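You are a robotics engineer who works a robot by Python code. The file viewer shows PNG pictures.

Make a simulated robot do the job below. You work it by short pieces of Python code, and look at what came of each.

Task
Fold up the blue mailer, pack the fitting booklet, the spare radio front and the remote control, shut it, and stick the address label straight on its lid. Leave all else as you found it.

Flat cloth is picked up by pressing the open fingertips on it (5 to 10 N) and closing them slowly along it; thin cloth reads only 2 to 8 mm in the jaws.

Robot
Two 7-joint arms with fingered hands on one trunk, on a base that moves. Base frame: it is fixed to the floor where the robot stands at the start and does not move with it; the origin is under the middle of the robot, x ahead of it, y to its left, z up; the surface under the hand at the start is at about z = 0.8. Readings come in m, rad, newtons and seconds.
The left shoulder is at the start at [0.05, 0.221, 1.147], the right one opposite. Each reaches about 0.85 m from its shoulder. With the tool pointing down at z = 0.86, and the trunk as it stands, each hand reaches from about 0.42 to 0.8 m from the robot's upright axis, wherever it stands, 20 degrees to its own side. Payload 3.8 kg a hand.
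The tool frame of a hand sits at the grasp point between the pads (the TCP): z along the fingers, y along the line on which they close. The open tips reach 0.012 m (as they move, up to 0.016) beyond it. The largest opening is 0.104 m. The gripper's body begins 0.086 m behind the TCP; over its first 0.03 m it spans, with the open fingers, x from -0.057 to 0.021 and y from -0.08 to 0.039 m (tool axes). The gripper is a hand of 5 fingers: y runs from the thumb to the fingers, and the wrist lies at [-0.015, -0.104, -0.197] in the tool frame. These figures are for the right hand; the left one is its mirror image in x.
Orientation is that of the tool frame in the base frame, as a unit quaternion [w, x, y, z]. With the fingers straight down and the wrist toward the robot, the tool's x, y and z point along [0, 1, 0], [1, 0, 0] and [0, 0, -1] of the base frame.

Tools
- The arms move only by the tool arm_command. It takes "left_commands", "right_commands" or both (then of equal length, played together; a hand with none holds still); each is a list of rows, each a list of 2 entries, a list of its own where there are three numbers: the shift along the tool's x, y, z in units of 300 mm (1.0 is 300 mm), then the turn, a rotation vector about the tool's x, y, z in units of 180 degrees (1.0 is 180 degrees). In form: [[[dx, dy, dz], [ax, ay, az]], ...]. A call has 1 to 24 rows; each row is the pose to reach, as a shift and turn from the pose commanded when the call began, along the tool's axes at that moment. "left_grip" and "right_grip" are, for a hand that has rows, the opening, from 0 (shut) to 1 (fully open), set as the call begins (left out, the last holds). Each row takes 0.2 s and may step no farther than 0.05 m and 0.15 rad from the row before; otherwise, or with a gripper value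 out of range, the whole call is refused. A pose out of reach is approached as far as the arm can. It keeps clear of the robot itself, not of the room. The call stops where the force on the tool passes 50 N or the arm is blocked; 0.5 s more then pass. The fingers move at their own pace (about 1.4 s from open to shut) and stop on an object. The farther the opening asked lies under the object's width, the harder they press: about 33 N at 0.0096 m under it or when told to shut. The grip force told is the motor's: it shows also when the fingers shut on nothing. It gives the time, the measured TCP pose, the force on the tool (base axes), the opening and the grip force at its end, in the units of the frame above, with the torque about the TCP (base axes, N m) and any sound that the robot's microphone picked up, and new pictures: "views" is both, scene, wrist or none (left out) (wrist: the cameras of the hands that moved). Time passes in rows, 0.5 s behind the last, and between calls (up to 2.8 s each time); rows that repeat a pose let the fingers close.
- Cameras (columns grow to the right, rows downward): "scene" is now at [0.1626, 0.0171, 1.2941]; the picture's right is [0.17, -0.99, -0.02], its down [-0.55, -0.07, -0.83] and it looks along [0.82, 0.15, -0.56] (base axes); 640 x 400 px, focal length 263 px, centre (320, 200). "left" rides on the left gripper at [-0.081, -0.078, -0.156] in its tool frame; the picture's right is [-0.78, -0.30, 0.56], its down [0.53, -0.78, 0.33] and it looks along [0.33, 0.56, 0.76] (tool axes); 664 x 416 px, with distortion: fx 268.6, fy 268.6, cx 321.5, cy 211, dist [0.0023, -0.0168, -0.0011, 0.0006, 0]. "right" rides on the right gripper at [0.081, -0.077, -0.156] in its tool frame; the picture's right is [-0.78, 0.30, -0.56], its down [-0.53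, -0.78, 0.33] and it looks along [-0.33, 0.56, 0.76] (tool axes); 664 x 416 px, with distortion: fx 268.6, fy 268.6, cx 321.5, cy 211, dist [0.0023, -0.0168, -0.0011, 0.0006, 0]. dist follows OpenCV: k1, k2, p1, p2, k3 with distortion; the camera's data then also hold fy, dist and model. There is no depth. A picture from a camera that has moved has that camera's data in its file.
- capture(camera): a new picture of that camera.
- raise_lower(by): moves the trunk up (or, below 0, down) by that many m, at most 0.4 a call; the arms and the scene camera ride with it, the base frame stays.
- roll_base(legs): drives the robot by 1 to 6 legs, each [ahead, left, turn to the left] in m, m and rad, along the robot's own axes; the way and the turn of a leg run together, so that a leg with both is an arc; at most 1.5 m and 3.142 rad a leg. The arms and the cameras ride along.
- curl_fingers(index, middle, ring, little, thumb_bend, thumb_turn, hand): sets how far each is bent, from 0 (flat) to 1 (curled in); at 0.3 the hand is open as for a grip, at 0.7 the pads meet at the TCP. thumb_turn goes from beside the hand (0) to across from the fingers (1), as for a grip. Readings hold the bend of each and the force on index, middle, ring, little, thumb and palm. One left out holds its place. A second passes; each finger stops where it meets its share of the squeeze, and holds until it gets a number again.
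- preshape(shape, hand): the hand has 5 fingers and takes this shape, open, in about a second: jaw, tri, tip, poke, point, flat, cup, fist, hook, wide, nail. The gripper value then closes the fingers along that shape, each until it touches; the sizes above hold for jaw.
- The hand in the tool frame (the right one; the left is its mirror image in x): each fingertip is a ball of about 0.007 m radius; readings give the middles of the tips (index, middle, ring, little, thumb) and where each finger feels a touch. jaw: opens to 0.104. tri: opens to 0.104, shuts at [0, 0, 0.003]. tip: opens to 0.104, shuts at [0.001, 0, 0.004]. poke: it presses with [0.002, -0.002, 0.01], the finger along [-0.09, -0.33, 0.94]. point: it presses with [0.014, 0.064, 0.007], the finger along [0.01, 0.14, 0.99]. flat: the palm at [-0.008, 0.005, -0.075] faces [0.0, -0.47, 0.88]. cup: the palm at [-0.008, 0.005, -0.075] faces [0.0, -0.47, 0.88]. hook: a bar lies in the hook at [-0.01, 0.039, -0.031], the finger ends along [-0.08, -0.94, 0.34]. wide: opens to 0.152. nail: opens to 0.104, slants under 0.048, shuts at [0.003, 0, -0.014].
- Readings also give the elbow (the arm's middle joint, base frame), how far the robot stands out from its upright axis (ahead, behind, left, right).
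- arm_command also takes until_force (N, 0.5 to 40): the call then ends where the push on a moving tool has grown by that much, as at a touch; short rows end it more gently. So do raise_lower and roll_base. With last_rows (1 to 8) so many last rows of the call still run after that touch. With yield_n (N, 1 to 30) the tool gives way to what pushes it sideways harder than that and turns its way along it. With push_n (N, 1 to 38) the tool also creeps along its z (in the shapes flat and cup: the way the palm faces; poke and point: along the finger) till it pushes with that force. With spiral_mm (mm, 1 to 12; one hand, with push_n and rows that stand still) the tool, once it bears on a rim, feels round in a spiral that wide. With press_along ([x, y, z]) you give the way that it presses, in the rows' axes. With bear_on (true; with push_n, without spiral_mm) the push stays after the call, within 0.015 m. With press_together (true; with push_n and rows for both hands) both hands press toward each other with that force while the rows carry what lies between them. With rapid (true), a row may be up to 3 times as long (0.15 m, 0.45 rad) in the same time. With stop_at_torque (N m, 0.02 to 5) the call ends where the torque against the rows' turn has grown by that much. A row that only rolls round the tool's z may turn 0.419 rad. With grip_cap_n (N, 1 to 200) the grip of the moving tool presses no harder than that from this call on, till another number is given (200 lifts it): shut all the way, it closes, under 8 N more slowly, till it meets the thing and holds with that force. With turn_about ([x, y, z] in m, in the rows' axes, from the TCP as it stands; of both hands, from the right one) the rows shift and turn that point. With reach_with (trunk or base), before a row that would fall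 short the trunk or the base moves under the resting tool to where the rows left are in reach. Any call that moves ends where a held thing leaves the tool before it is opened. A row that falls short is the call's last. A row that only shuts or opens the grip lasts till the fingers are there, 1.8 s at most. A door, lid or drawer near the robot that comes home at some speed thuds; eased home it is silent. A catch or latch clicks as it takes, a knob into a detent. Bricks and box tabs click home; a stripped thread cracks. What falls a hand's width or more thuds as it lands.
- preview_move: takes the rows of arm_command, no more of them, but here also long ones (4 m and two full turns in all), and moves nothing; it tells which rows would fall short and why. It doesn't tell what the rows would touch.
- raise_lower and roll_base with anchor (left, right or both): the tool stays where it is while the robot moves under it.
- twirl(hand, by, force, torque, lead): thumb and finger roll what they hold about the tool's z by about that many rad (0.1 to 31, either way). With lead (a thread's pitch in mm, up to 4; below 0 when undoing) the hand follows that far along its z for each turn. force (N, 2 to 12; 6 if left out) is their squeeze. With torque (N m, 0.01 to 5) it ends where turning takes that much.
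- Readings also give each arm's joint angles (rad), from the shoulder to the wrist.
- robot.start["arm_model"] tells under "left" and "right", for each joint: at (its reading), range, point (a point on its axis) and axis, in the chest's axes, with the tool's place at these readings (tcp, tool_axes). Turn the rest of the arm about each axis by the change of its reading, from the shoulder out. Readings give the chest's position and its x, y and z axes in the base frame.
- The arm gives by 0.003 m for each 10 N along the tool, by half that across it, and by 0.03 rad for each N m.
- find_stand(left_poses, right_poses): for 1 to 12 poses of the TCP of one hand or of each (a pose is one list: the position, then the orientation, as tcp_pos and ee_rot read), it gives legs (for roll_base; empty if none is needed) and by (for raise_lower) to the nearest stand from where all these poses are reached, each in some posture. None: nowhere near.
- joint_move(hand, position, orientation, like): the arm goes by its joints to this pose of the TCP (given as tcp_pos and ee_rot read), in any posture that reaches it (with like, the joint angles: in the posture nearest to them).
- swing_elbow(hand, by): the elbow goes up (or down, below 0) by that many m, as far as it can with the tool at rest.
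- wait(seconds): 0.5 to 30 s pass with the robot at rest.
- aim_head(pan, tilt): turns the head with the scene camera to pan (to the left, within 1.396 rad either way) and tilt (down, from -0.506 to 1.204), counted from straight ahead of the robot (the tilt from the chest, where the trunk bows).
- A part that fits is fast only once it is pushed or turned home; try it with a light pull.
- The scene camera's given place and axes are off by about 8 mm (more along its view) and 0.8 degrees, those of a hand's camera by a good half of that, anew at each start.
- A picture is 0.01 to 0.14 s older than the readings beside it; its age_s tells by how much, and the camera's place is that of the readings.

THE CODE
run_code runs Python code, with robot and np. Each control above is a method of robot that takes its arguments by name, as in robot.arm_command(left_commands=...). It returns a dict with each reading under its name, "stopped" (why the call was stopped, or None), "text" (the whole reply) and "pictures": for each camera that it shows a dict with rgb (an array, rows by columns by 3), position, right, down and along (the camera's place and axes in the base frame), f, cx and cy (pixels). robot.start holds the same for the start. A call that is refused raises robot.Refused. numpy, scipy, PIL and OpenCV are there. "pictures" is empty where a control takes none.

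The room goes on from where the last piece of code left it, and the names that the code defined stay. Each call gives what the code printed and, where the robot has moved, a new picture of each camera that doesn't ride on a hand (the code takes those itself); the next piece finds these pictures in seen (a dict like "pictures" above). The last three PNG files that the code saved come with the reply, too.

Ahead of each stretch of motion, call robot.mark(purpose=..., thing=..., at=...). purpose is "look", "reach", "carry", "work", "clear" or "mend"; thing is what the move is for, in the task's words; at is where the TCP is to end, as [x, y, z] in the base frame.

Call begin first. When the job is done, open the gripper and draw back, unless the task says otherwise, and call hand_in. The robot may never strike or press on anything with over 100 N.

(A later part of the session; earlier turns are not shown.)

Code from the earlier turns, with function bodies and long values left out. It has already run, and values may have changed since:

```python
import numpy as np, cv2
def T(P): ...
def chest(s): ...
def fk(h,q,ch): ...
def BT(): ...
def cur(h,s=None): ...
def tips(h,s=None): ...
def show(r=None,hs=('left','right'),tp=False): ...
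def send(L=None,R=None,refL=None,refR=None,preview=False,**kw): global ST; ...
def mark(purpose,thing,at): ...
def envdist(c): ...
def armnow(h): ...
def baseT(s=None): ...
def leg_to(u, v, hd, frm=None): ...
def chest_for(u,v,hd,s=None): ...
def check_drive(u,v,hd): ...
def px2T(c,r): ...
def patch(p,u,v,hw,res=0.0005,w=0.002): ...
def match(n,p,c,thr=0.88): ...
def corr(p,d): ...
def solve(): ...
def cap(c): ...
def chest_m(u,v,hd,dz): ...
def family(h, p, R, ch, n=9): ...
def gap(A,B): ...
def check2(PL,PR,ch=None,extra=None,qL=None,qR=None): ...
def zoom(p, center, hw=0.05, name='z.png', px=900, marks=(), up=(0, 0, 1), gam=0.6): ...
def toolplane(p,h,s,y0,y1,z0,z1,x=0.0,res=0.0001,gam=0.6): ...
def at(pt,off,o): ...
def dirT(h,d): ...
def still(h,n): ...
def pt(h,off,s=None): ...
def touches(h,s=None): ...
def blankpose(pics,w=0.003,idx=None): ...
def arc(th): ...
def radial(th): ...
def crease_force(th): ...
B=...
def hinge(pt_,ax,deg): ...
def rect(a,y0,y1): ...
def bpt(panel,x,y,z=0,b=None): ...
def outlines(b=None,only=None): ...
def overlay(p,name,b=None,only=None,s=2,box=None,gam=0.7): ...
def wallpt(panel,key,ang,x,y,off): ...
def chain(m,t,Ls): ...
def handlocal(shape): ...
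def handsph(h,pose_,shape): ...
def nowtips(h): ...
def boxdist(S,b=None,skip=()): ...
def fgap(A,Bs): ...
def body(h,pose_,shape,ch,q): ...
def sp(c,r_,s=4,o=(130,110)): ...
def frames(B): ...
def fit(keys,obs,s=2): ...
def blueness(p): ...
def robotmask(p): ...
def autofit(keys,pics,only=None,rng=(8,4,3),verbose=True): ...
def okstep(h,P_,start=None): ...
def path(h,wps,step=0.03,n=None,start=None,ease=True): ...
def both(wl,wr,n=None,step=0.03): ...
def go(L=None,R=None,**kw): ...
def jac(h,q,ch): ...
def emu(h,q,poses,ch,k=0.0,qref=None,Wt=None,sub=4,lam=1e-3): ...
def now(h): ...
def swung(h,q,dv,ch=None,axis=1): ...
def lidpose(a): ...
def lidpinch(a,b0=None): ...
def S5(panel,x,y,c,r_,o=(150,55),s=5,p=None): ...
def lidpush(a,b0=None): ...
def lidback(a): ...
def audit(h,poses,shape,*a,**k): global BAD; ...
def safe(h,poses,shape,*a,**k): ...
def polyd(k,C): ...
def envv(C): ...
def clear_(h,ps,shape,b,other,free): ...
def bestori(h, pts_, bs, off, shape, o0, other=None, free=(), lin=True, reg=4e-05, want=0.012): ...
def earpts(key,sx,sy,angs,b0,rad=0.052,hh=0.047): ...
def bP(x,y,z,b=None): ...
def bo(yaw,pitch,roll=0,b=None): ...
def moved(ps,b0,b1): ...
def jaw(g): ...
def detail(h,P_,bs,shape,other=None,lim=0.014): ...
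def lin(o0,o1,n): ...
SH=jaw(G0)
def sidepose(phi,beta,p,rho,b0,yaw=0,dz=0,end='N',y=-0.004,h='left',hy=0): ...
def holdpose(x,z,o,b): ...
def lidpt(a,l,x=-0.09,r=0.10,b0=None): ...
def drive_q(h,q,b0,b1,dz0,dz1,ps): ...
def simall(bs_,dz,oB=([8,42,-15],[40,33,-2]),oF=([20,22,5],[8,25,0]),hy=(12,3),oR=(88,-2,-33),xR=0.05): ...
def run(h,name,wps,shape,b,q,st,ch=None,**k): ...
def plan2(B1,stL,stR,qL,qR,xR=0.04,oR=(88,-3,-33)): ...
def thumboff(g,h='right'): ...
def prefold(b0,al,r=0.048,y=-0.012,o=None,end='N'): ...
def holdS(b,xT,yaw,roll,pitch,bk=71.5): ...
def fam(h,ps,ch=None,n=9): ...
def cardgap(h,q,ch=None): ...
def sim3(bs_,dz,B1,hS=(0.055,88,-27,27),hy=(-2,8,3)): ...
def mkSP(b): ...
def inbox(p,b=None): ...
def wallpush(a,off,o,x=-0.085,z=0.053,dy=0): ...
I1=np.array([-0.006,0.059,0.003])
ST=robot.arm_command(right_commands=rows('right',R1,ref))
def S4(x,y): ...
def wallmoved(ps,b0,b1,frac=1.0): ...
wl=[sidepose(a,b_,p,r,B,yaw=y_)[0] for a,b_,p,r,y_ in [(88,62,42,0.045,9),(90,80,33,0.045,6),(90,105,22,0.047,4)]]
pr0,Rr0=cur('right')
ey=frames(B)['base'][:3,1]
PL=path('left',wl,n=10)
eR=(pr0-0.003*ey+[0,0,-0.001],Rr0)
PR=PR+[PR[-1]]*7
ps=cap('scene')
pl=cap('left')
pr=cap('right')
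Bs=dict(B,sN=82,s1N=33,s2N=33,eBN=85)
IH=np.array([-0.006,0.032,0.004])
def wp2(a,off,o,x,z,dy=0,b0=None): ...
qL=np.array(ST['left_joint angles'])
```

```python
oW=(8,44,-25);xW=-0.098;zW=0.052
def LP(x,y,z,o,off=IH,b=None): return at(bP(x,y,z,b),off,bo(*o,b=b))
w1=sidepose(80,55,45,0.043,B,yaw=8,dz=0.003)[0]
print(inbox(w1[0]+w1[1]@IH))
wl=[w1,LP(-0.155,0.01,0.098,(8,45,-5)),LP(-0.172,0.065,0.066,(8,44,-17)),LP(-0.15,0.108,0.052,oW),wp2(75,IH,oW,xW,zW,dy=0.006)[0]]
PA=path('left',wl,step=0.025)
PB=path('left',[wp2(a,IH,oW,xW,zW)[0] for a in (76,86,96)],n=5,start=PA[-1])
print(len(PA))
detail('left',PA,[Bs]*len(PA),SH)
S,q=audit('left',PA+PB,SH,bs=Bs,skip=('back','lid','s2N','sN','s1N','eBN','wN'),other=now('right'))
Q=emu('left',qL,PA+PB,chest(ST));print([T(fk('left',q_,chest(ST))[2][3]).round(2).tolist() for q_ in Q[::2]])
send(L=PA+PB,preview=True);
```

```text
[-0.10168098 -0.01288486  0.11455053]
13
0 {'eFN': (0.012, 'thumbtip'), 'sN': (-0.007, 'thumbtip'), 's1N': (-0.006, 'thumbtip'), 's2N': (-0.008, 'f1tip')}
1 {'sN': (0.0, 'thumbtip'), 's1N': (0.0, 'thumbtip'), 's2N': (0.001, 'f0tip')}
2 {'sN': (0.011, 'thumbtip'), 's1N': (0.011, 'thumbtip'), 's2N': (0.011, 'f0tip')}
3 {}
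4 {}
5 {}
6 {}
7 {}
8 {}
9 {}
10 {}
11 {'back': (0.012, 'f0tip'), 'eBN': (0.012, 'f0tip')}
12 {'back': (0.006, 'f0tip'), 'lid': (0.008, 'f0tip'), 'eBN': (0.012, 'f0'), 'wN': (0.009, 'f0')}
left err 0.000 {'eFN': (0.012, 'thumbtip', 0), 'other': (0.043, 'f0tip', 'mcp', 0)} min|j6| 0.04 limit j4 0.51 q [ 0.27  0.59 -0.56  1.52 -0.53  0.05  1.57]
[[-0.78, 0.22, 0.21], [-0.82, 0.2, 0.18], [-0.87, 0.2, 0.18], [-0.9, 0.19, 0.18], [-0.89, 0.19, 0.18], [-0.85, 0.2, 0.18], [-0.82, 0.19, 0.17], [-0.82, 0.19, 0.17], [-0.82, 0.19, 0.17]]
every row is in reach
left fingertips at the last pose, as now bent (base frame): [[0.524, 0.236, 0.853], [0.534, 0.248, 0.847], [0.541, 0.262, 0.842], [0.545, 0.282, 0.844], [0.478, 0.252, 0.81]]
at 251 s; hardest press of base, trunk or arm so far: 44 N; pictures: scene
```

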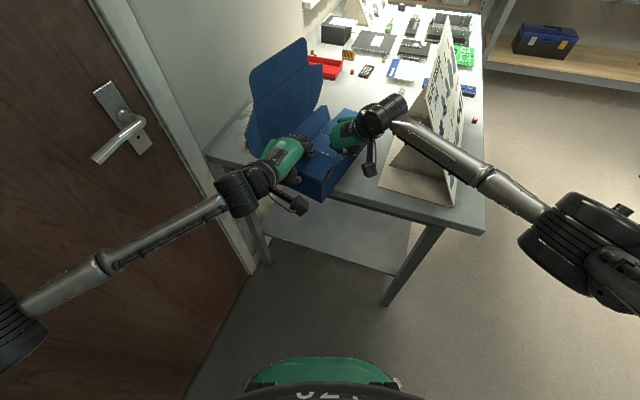

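```python
for oW in [(8,44,-25),(5,40,-20),(10,38,-20),(3,42,-17)]:
    wl=[w1,LP(-0.15,0.012,0.1,(8,44,-5)),LP(-0.168,0.065,0.066,(oW[0],oW[1],oW[2]*0.7)),LP(-0.147,0.108,0.052,oW),wp2(75,IH,oW,xW,zW,dy=0.006)[0]]
    PA=path('left',wl,step=0.025)
    PB=path('left',[wp2(a,IH,oW,xW,zW)[0] for a in (76,86,96)],n=5,start=PA[-1])
    Q=np.array(emu('left',qL,PA+PB,chest(ST)));print(oW,'j6',Q[:,5].round(2),'maxstep',abs(np.diff(Q,axis=0)).max(0).round(2),max(T(fk('left',q_,chest(ST))[2][3])[1] for q_ in Q).round(2))
    for a in (75,96):
        p,b=wp2(a,IH,oW,xW,zW);print('   ',{k:v for k,v in boxdist(handsph('left',p,SH),b).items() if v[0]<0.01})
```

```text
(8, 44, -25) j6 [-0.57 -0.52 -0.44 -0.41 -0.35 -0.27 -0.16 -0.05  0.04  0.12  0.14  0.13
  0.12  0.11  0.09  0.08  0.06  0.05] maxstep [0.14 0.05 0.1  0.12 0.18 0.11 0.08] 0.22
    {'back': (0.001, 'f0tip'), 'lid': (0.002, 'f0'), 'eBN': (0.008, 'f0'), 'wN': (0.003, 'f0')}
    {'back': (0.001, 'f0tip'), 'lid': (0.007, 'f0tip'), 's2N': (0.008, 'f0'), 'wN': (0.009, 'f0')}
(5, 40, -20) j6 [-0.57 -0.52 -0.45 -0.41 -0.35 -0.28 -0.19 -0.08  0.01  0.09  0.11  0.11
  0.09  0.08  0.07  0.05  0.03  0.02] maxstep [0.13 0.05 0.1  0.12 0.18 0.1  0.08] 0.23
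    {'back': (0.001, 'f0tip'), 'lid': (0.001, 'f0'), 'eBN': (0.009, 'f0'), 'wN': (0.003, 'f0')}
    {'back': (0.001, 'f0tip'), 'lid': (0.006, 'f0tip'), 's2N': (0.007, 'f0'), 'wN': (0.008, 'f0')}
(10, 38, -20) j6 [-0.57 -0.52 -0.45 -0.41 -0.35 -0.3  -0.26 -0.21 -0.13 -0.05 -0.03 -0.03
 -0.05 -0.06 -0.07 -0.09 -0.11 -0.12] maxstep [0.13 0.05 0.1  0.12 0.18 0.08 0.08] 0.24
    {'back': (0.001, 'f0tip'), 'lid': (0.001, 'f0'), 'eBN': (0.009, 'f0'), 'wN': (0.002, 'f0')}
    {'back': (0.001, 'f0tip'), 'lid': (0.006, 'f0tip'), 's2N': (0.007, 'f0'), 'wN': (0.008, 'f0')}
(3, 42, -17) j6 [-0.57 -0.52 -0.44 -0.41 -0.35 -0.27 -0.15 -0.03  0.07  0.15  0.17  0.16
  0.15  0.14  0.12  0.1   0.09  0.08] maxstep [0.14 0.05 0.1  0.12 0.18 0.12 0.08] 0.23
    {'back': (-0.0, 'f0'), 'lid': (-0.0, 'f0'), 'eBN': (0.008, 'f0'), 'wN': (0.001, 'f0')}
    {'back': (0.001, 'f0tip'), 'lid': (0.006, 'f0tip'), 's2N': (0.005, 'f0'), 'wN': (0.007, 'f0')}
at 251 s; hardest press of base, trunk or arm so far: 44 N; pictures: none, as the robot has not moved
```

```python
oW=(7,43,-23)
wl=[w1,LP(-0.15,0.012,0.1,(8,44,-5)),LP(-0.168,0.065,0.066,(oW[0],oW[1],oW[2]*0.7)),LP(-0.147,0.108,0.052,oW),wp2(75,IH,oW,xW,zW,dy=0.006)[0]]
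PA=path('left',wl,step=0.025)
pr0,Rr0=cur('right')
PR=path('right',[(pr0+[0,0,-0.005],Rr0)],n=4)
mark('mend','blue mailer: set the back wall upright',PA[-1][0])
go(L=PA,R=PR)
show(tp=True)
ps=cap('scene'); pl=cap('left'); pr=cap('right')
B.update(sN=82,s1N=33,s2N=33,eBN=85)
autofit(['u','v','yaw','front','back','lid'],[ps,pl,pr],only=('base','front','back','lid','tuck','eFF','eBF','wF','sF'),rng=(4,3,2))
print([inbox(p).round(4) for p in tips('left')])
overlay(ps,'s.png',box=(200,20,480,260),s=4); overlay(pl,'l.png'); overlay(pr,'r.png')
```

```text
t 254.7 stopped: None []
  left [-0.2902  0.1407  0.0281] [ -5.1  43.2 -23.1] F [ 0.5 -0.1 -0.2] gap 0.0498 ff [0.1, 0.0, 0.0, 0.1, 0.0, 0.1] elb [-0.81  0.2   0.18] []
   tips [[-0.264, 0.1398, 0.0476], [-0.2622, 0.1557, 0.0425], [-0.2627, 0.1723, 0.0376], [-0.2694, 0.1913, 0.04], [-0.3133, 0.1335, 0.0048]] bend [0.51, 0.5, 0.5, 0.51, 0.5, 1.0]
  right [-0.1645 -0.0589  0.0493] [ 98.2 -13.  -31.2] F [-0.8 -0.8  9.9] gap 0.0 ff [22.7, 6.5, 2.4, 0.0, 32.1, 0.0] elb [-0.45 -0.4   0.25] [('right_touch', [[0.0075, 0.0032, 0.0043], [-0.0097, -0.0024, 0.0029], [-0.0247, -0.0061, 0.0], None, [0.0001, -0.0018, 0.0023]])]
   tips [[-0.1676, -0.0545, 0.0418], [-0.1541, -0.0541, 0.0519], [-0.1421, -0.0565, 0.0635], [-0.1349, -0.0501, 0.0815], [-0.1637, -0.065, 0.0487]] bend [0.69, 0.71, 0.72, 0.72, 0.7, 1.0]
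{'u': -0.1877, 'v': 0.0202, 'yaw': -11.8, 'front': 93.0, 'back': 78.8, 'lid': 8.5} n [106, 37, 73] med 0.27
[array([-0.0992,  0.1014,  0.0461]), array([-0.1006,  0.1173,  0.041 ]), array([-0.1045,  0.1335,  0.0361]), array([-0.115 ,  0.1507,  0.0385]), array([-0.1461,  0.0852,  0.0033])]
at 255 s; hardest press of base, trunk or arm so far: 44 N; pictures: scene, s.png, l.png, r.png
```

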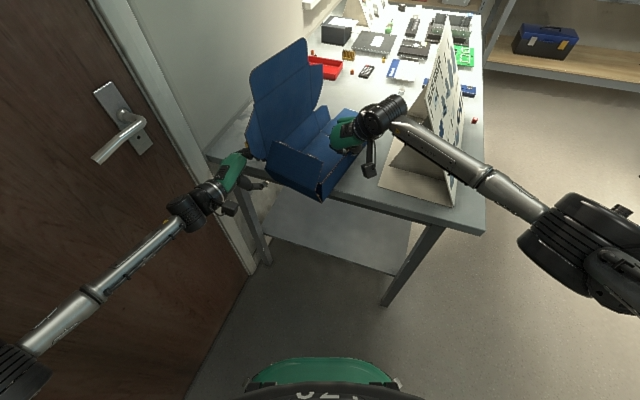

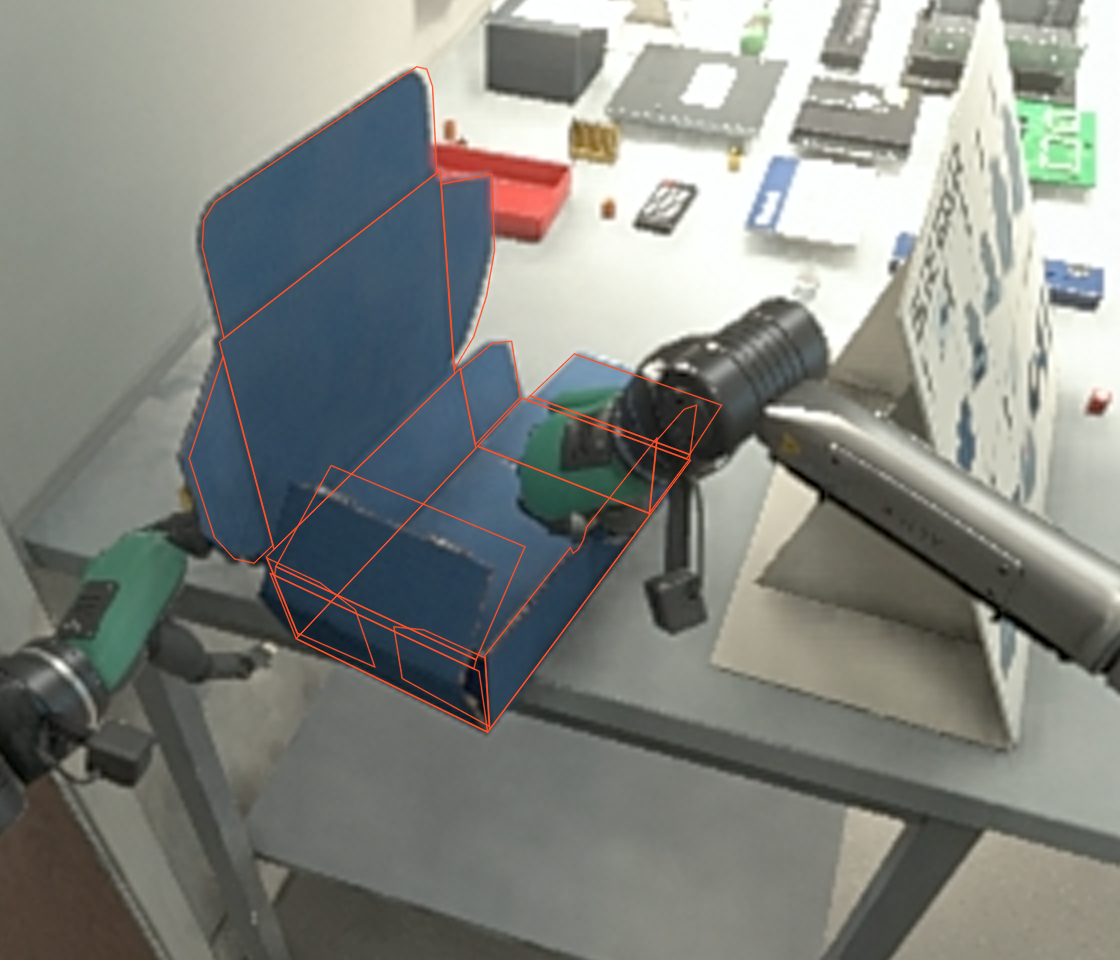

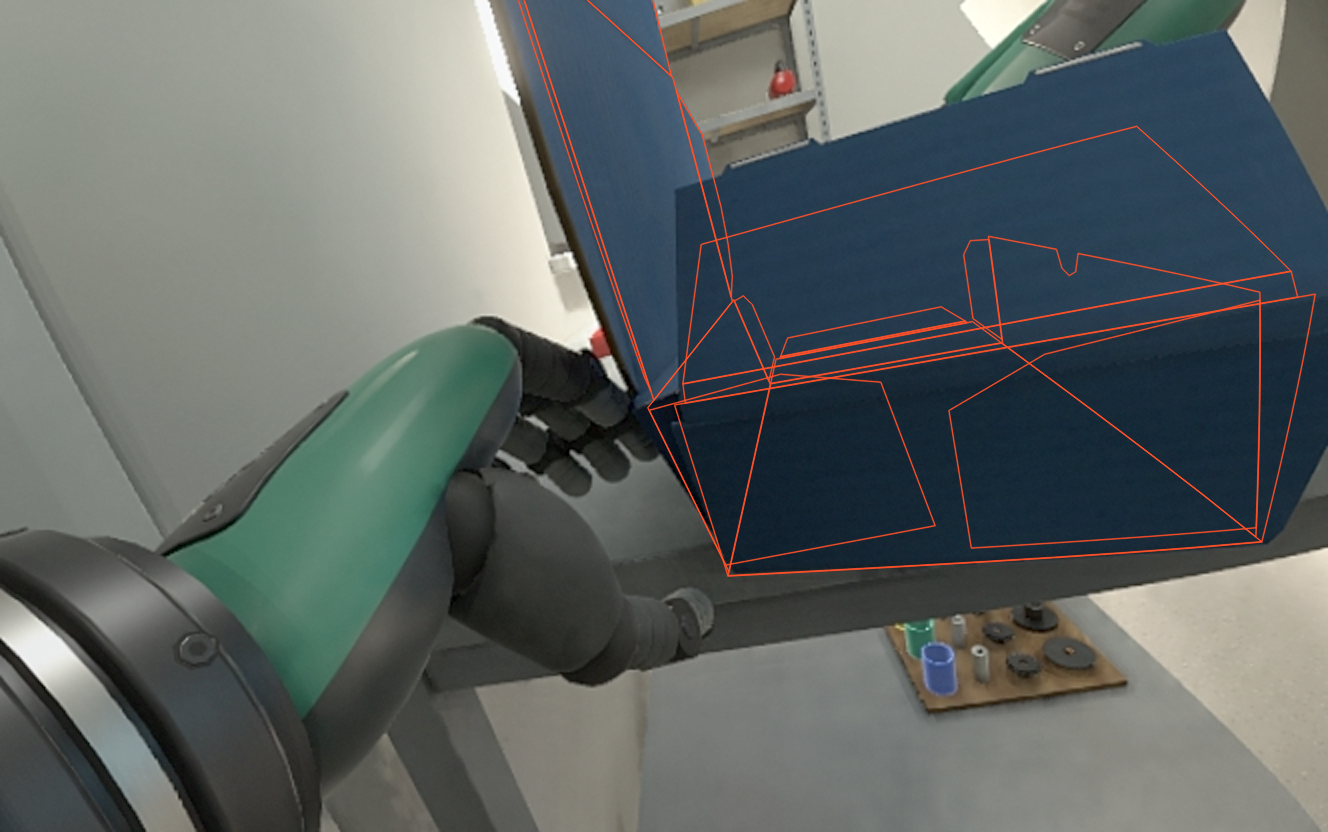

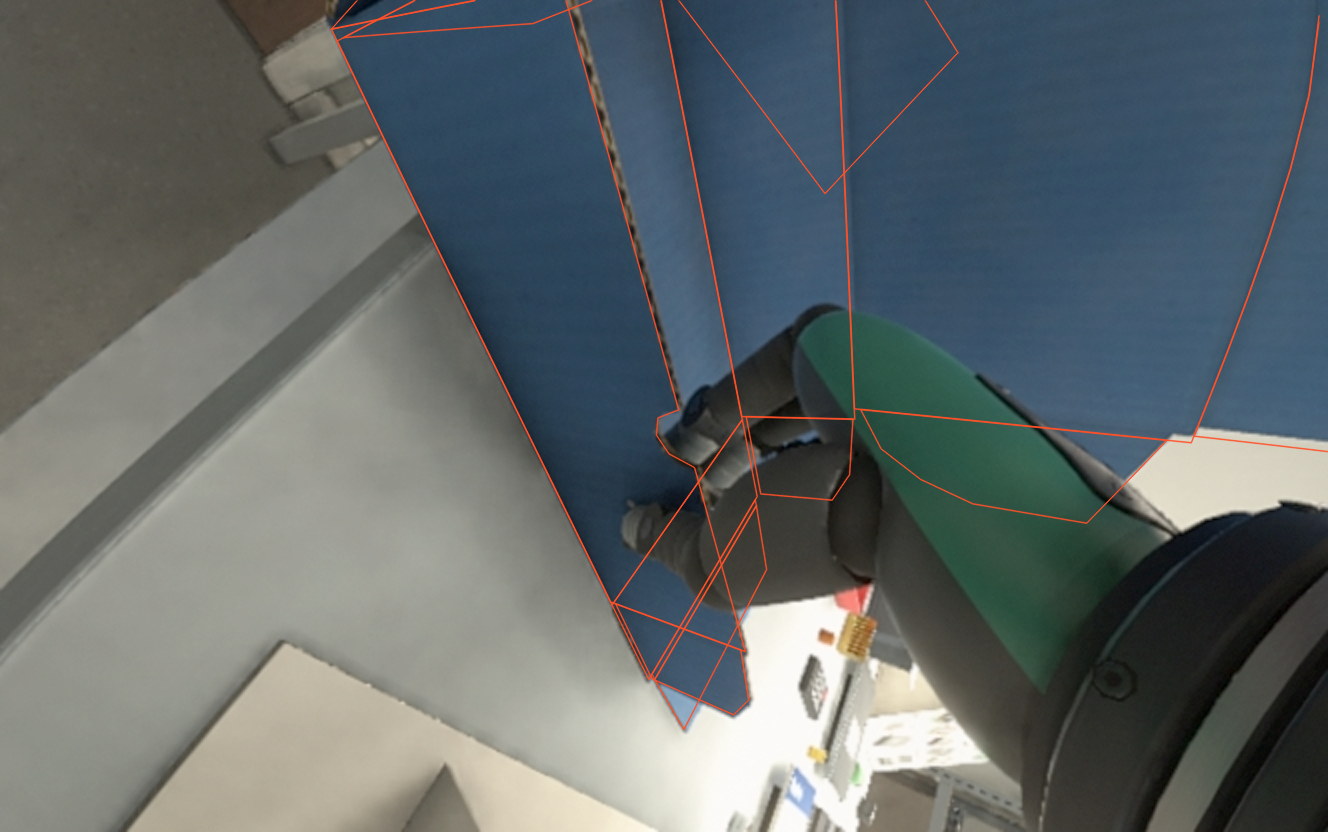

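```python
B.update(sN=70,s1N=31,s2N=30,back=77,lid=11)
Bs=dict(B)
PB=path('left',[wp2(a,IH,oW,xW,zW)[0] for a in (78,88,99)],n=5)
mark('mend','blue mailer: set the back wall upright',PB[-1][0])
go(L=PB,until_force=7)
show(tp=True)
ps=cap('scene'); pl=cap('left'); pr=cap('right')
print([inbox(p).round(4) for p in tips('left')])
B.update(back=95,lid=0)
overlay(ps,'s.png',box=(200,20,480,260),s=4); overlay(pl,'l.png'); overlay(pr,'r.png')
```

```text
t 256.3 stopped: None []
  left [-0.2946  0.1163  0.0341] [ -4.7  43.  -23.2] F [-1.3  4.  -0.6] gap 0.0497 ff [3.7, 0.0, 0.1, 0.0, 0.0, 0.1] elb [-0.82  0.2   0.18] [('left_touch', [[-0.0104, 0.03, 0.0051], None, None, None, None])]
   tips [[-0.2691, 0.1169, 0.0522], [-0.2666, 0.1315, 0.0484], [-0.2673, 0.1481, 0.0434], [-0.274, 0.1671, 0.0459], [-0.3177, 0.109, 0.0109]] bend [0.52, 0.5, 0.5, 0.51, 0.5, 1.0]
  right [-0.1652 -0.0599  0.0505] [ 98.2 -13.2 -31.3] F [-1.2 -4.2 10.5] gap 0.0 ff [22.4, 6.4, 2.1, 0.0, 35.0, 0.0] elb [-0.44 -0.4   0.25] [('right_touch', [[0.0071, 0.0017, 0.0049], [-0.0097, -0.0027, 0.0036], [-0.0263, -0.0075, 0.0002], None, [-0.0013, -0.0035, 0.0024]])]
   tips [[-0.1683, -0.0564, 0.0428], [-0.155, -0.0567, 0.0533], [-0.1429, -0.0575, 0.0647], [-0.1357, -0.0511, 0.0828], [-0.164, -0.0673, 0.0488]] bend [0.7, 0.71, 0.72, 0.72, 0.7, 1.0]
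[array([-0.0995,  0.0779,  0.0507]), array([-0.1   ,  0.0928,  0.0469]), array([-0.104 ,  0.1089,  0.0419]), array([-0.1146,  0.1261,  0.0444]), array([-0.1454,  0.0603,  0.0094])]
at 257 s; hardest press of base, trunk or arm so far: 44 N; pictures: scene, s.png, l.png, r.png
```

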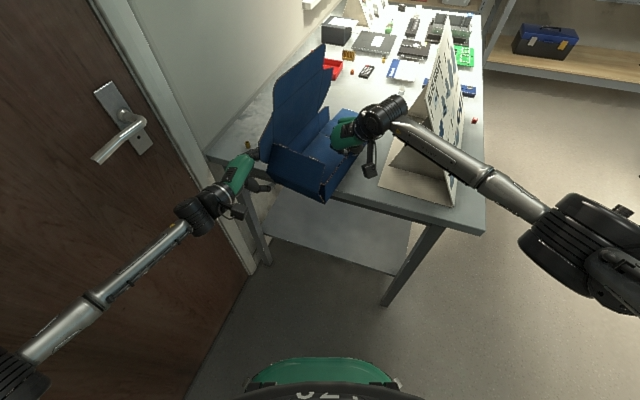

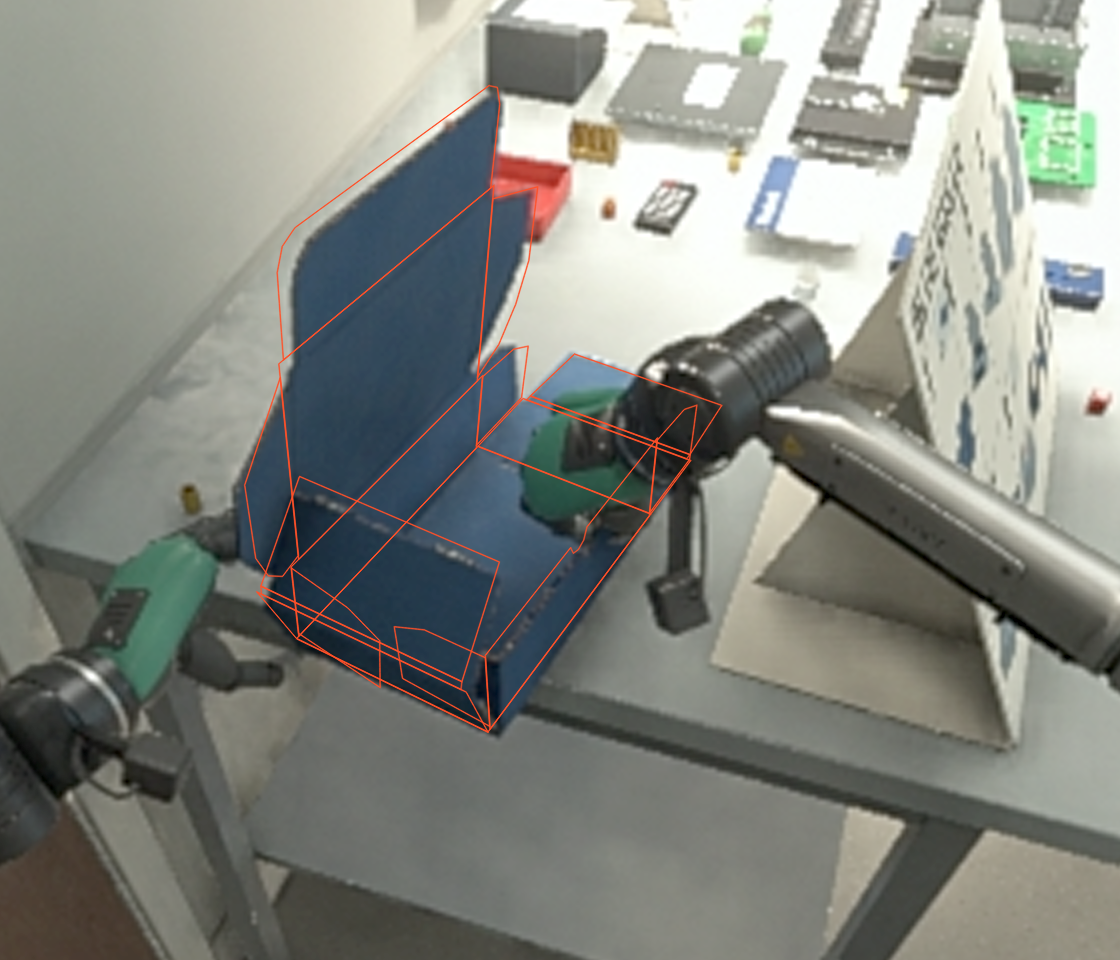

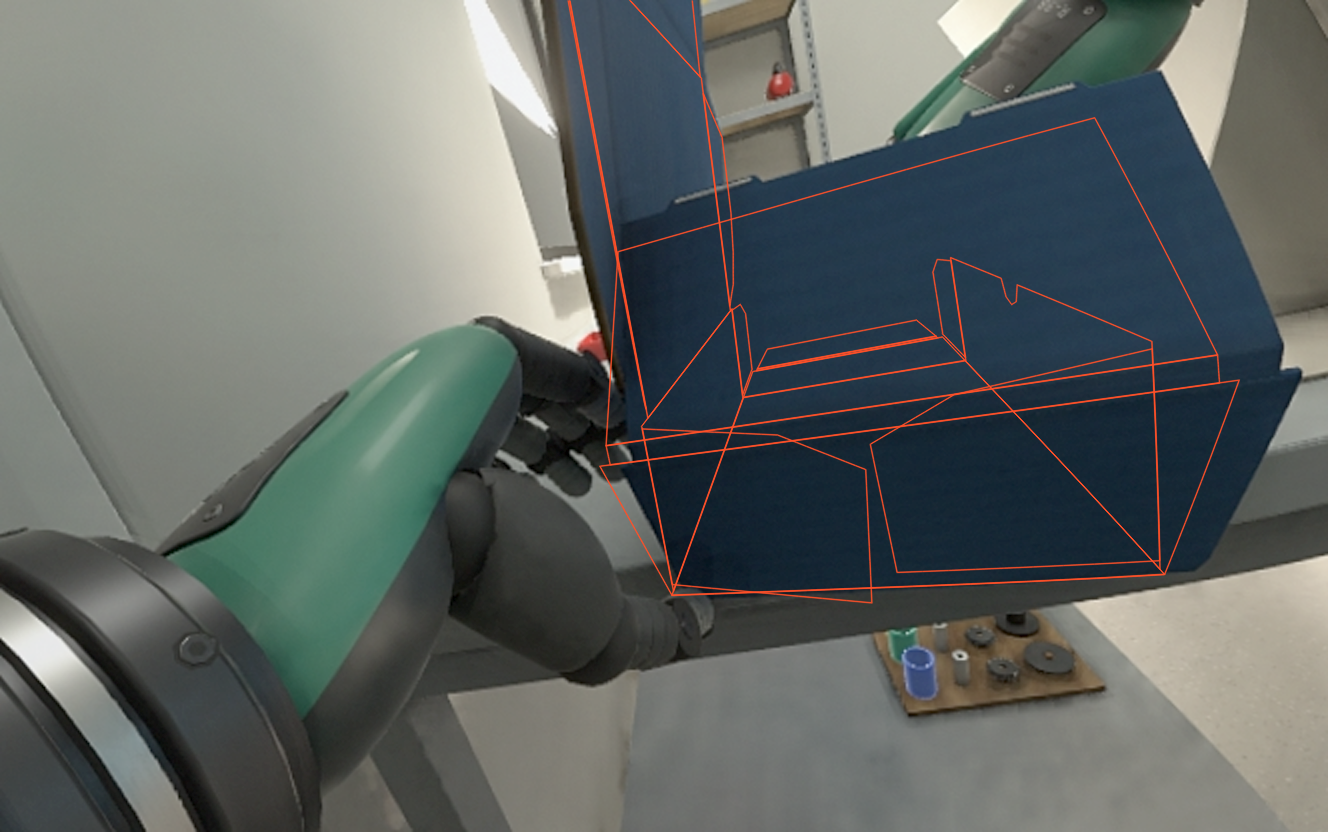

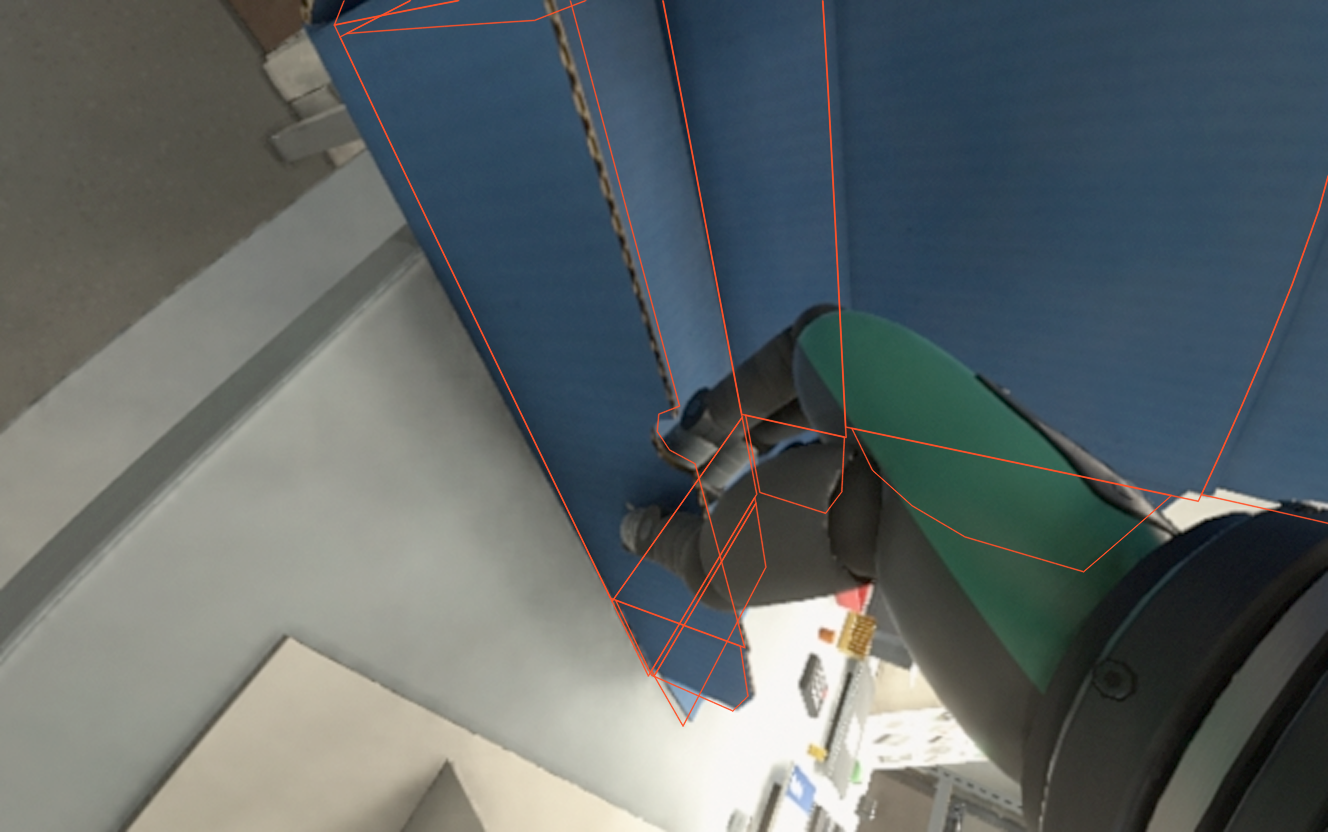

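```python
B.update(yaw=-10.2,v=0.017,u=-0.189,back=91,lid=6,front=94)
autofit(['u','v','yaw','front','back','lid'],[ps,pl,pr],only=('base','front','back','lid','tuck','eFF','eBF','wF','sF'),rng=(5,3,2))
autofit(['sN','s1N'],[pl],only=('sN','s2N'),rng=(8,4,2))
print([inbox(p).round(4) for p in tips('left')])
overlay(ps,'s.png',box=(220,20,400,220),s=5); overlay(pl,'l.png')
```

```text
{'u': -0.1895, 'v': 0.0172, 'yaw': -9.7, 'front': 93.2, 'back': 92.2, 'lid': 5.7} n [109, 33, 71] med 0.28
{'sN': 69.8, 's1N': 16.6} n [23] med 0.48
[array([-0.0953,  0.0848,  0.0507]), array([-0.0953,  0.0997,  0.0469]), array([-0.0987,  0.1159,  0.0419]), array([-0.1086,  0.1335,  0.0444]), array([-0.1419,  0.0689,  0.0094])]
at 257 s; hardest press of base, trunk or arm so far: 44 N; pictures: s.png, l.png
```

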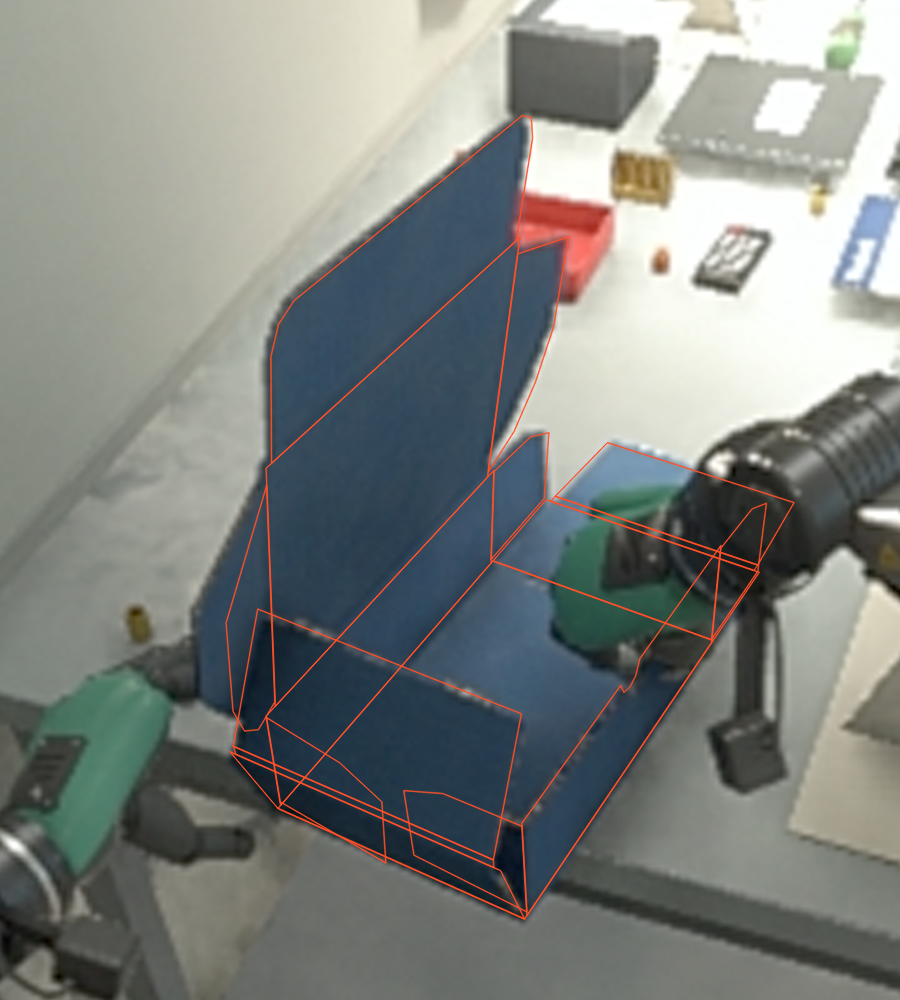

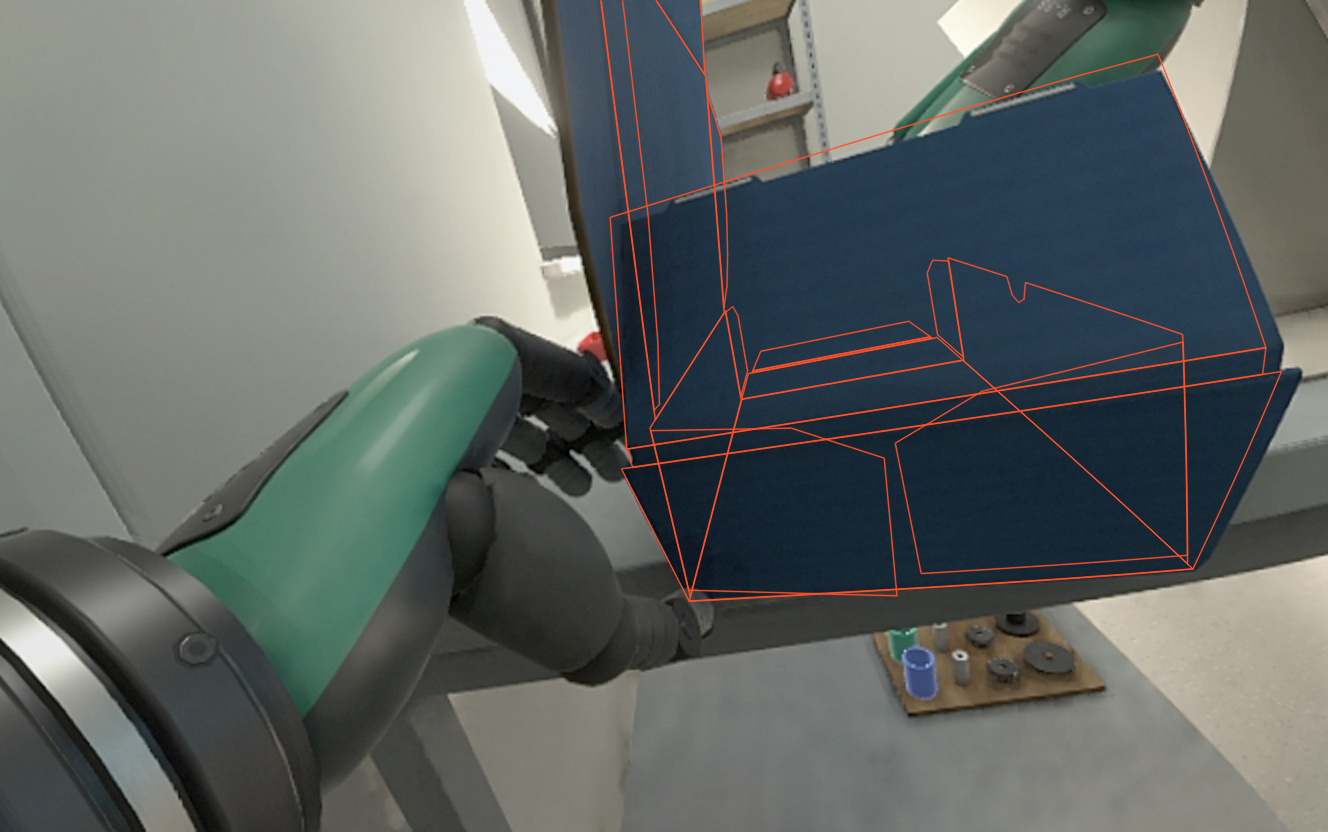

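```python
ST=robot.wait(seconds=8)
show(tp=True)
ps=cap('scene'); pl=cap('left'); pr=cap('right')
autofit(['u','v','yaw','front','back','lid'],[ps,pl,pr],only=('base','front','back','lid','tuck','eFF','eBF','wF','sF'),rng=(4,3,2))
print([inbox(p).round(4) for p in tips('left')])
overlay(ps,'s.png',box=(220,20,400,220),s=5)
```

```text
t 264.8 stopped: None []
  left [-0.2935  0.1162  0.0355] [ -4.8  43.1 -23.3] F [0.1 2.9 0.7] gap 0.0497 ff [2.6, 0.1, 0.1, 0.1, 0.1, 0.0] elb [-0.82  0.2   0.18] [('left_mean force', [0.74, 2.76, -0.69]), ('left_touch', [[-0.011, 0.0318, 0.0055], None, None, None, None])]
   tips [[-0.2668, 0.1168, 0.0557], [-0.2655, 0.1314, 0.0498], [-0.2661, 0.1479, 0.0448], [-0.2728, 0.1669, 0.0472], [-0.3166, 0.1089, 0.0123]] bend [0.5, 0.5, 0.5, 0.51, 0.5, 1.0]
  right [-0.165  -0.06    0.0505] [ 98.1 -13.1 -31.4] F [ 0.2 -4.2  9.9] gap 0.0 ff [23.3, 6.3, 1.8, 0.0, 35.2, 0.1] elb [-0.44 -0.4   0.25] [('right_mean force', [-2.35, -2.76, 9.81]), ('right_touch', [[0.0071, 0.0019, 0.0039], [-0.009, -0.0023, 0.0033], [-0.0265, -0.0074, -0.0009], None, [-0.0012, -0.0033, 0.0031]])]
   tips [[-0.168, -0.0565, 0.0428], [-0.1543, -0.0577, 0.0519], [-0.1416, -0.0579, 0.0656], [-0.1355, -0.0513, 0.0829], [-0.1637, -0.068, 0.0497]] bend [0.7, 0.71, 0.72, 0.72, 0.7, 1.0]
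{'u': -0.1907, 'v': 0.0169, 'yaw': -9.3, 'front': 93.1, 'back': 95.4, 'lid': 1.2} n [102, 32, 70] med 0.39
[array([-0.0912,  0.0863,  0.0542]), array([-0.0923,  0.1009,  0.0483]), array([-0.0955,  0.1172,  0.0433]), array([-0.1052,  0.1349,  0.0457]), array([-0.1391,  0.0705,  0.0108])]
at 265 s; hardest press of base, trunk or arm so far: 44 N; pictures: scene, s.png
```

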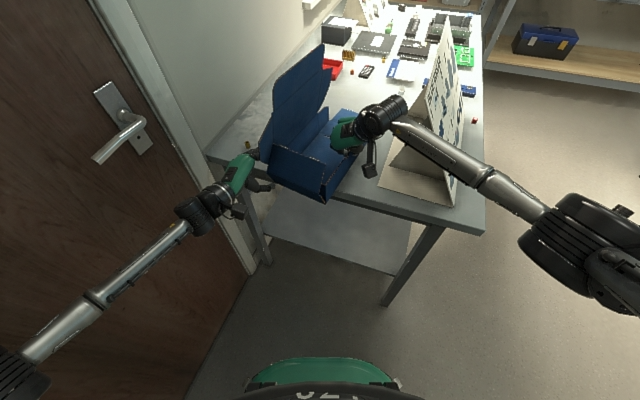

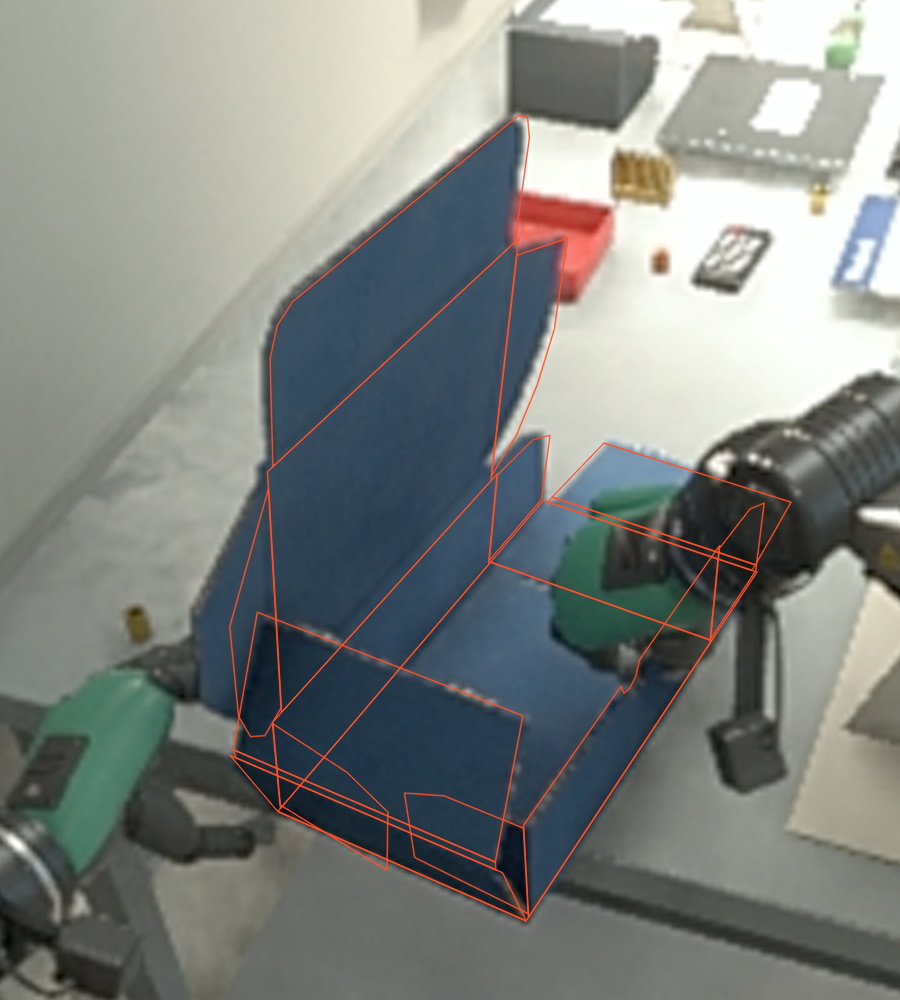

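```python
pl0,Rl0=cur('left');ex,ey=frames(B)['base'][:3,0],frames(B)['base'][:3,1]
PC_=path('left',[(pl0+0.012*ey-0.002*ex,Rl0),(pl0+0.02*ey-0.03*ex,Rl0)],n=4)
mark('mend','blue mailer: let go of the back wall',PC_[-1][0])
go(L=PC_)
show(tp=True)
ps=cap('scene'); pl=cap('left'); pr=cap('right')
B.update(back=84,lid=9,wN=0,yaw=-10)
autofit(['u','v','yaw','front','back','lid'],[ps,pl,pr],only=('base','front','back','lid','tuck','eFF','eBF','wF','sF'),rng=(6,3,2))
overlay(ps,'s.png',box=(220,20,400,220),s=5);overlay(pl,'l.png');overlay(pr,'r.png')
```

```text
t 266.1 stopped: None []
  left [-0.3197  0.1389  0.0358] [ -5.1  43.1 -23. ] F [ 0.5  1.3 -0.5] gap 0.0502 ff [0.0, 0.0, 0.0, 0.0, 0.1, 0.0] elb [-0.84  0.21  0.18] []
   tips [[-0.2943, 0.1384, 0.0562], [-0.2916, 0.1538, 0.0501], [-0.2921, 0.1705, 0.0453], [-0.2988, 0.1895, 0.0478], [-0.3428, 0.1318, 0.0126]] bend [0.51, 0.5, 0.5, 0.51, 0.5, 1.0]
  right [-0.165  -0.06    0.0505] [ 98.1 -13.1 -31.4] F [-0.5 -2.8 11.1] gap 0.0 ff [23.4, 5.9, 2.1, 0.1, 34.9, 0.0] elb [-0.44 -0.4   0.25] [('right_touch', [[0.007, 0.0023, 0.004], [-0.0087, -0.0018, 0.0046], [-0.0258, -0.0074, 0.0005], None, [-0.0001, -0.003, 0.002]])]
   tips [[-0.168, -0.0565, 0.0428], [-0.1543, -0.0577, 0.0519], [-0.1416, -0.0579, 0.0656], [-0.1355, -0.0513, 0.0829], [-0.1637, -0.068, 0.0497]] bend [0.7, 0.71, 0.72, 0.72, 0.7, 1.0]
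{'u': -0.1904, 'v': 0.0169, 'yaw': -9.4, 'front': 93.1, 'back': 83.0, 'lid': 10.6} n [111, 52, 71] med 0.49
at 266 s; hardest press of base, trunk or arm so far: 44 N; pictures: scene, s.png, l.png, r.png
```

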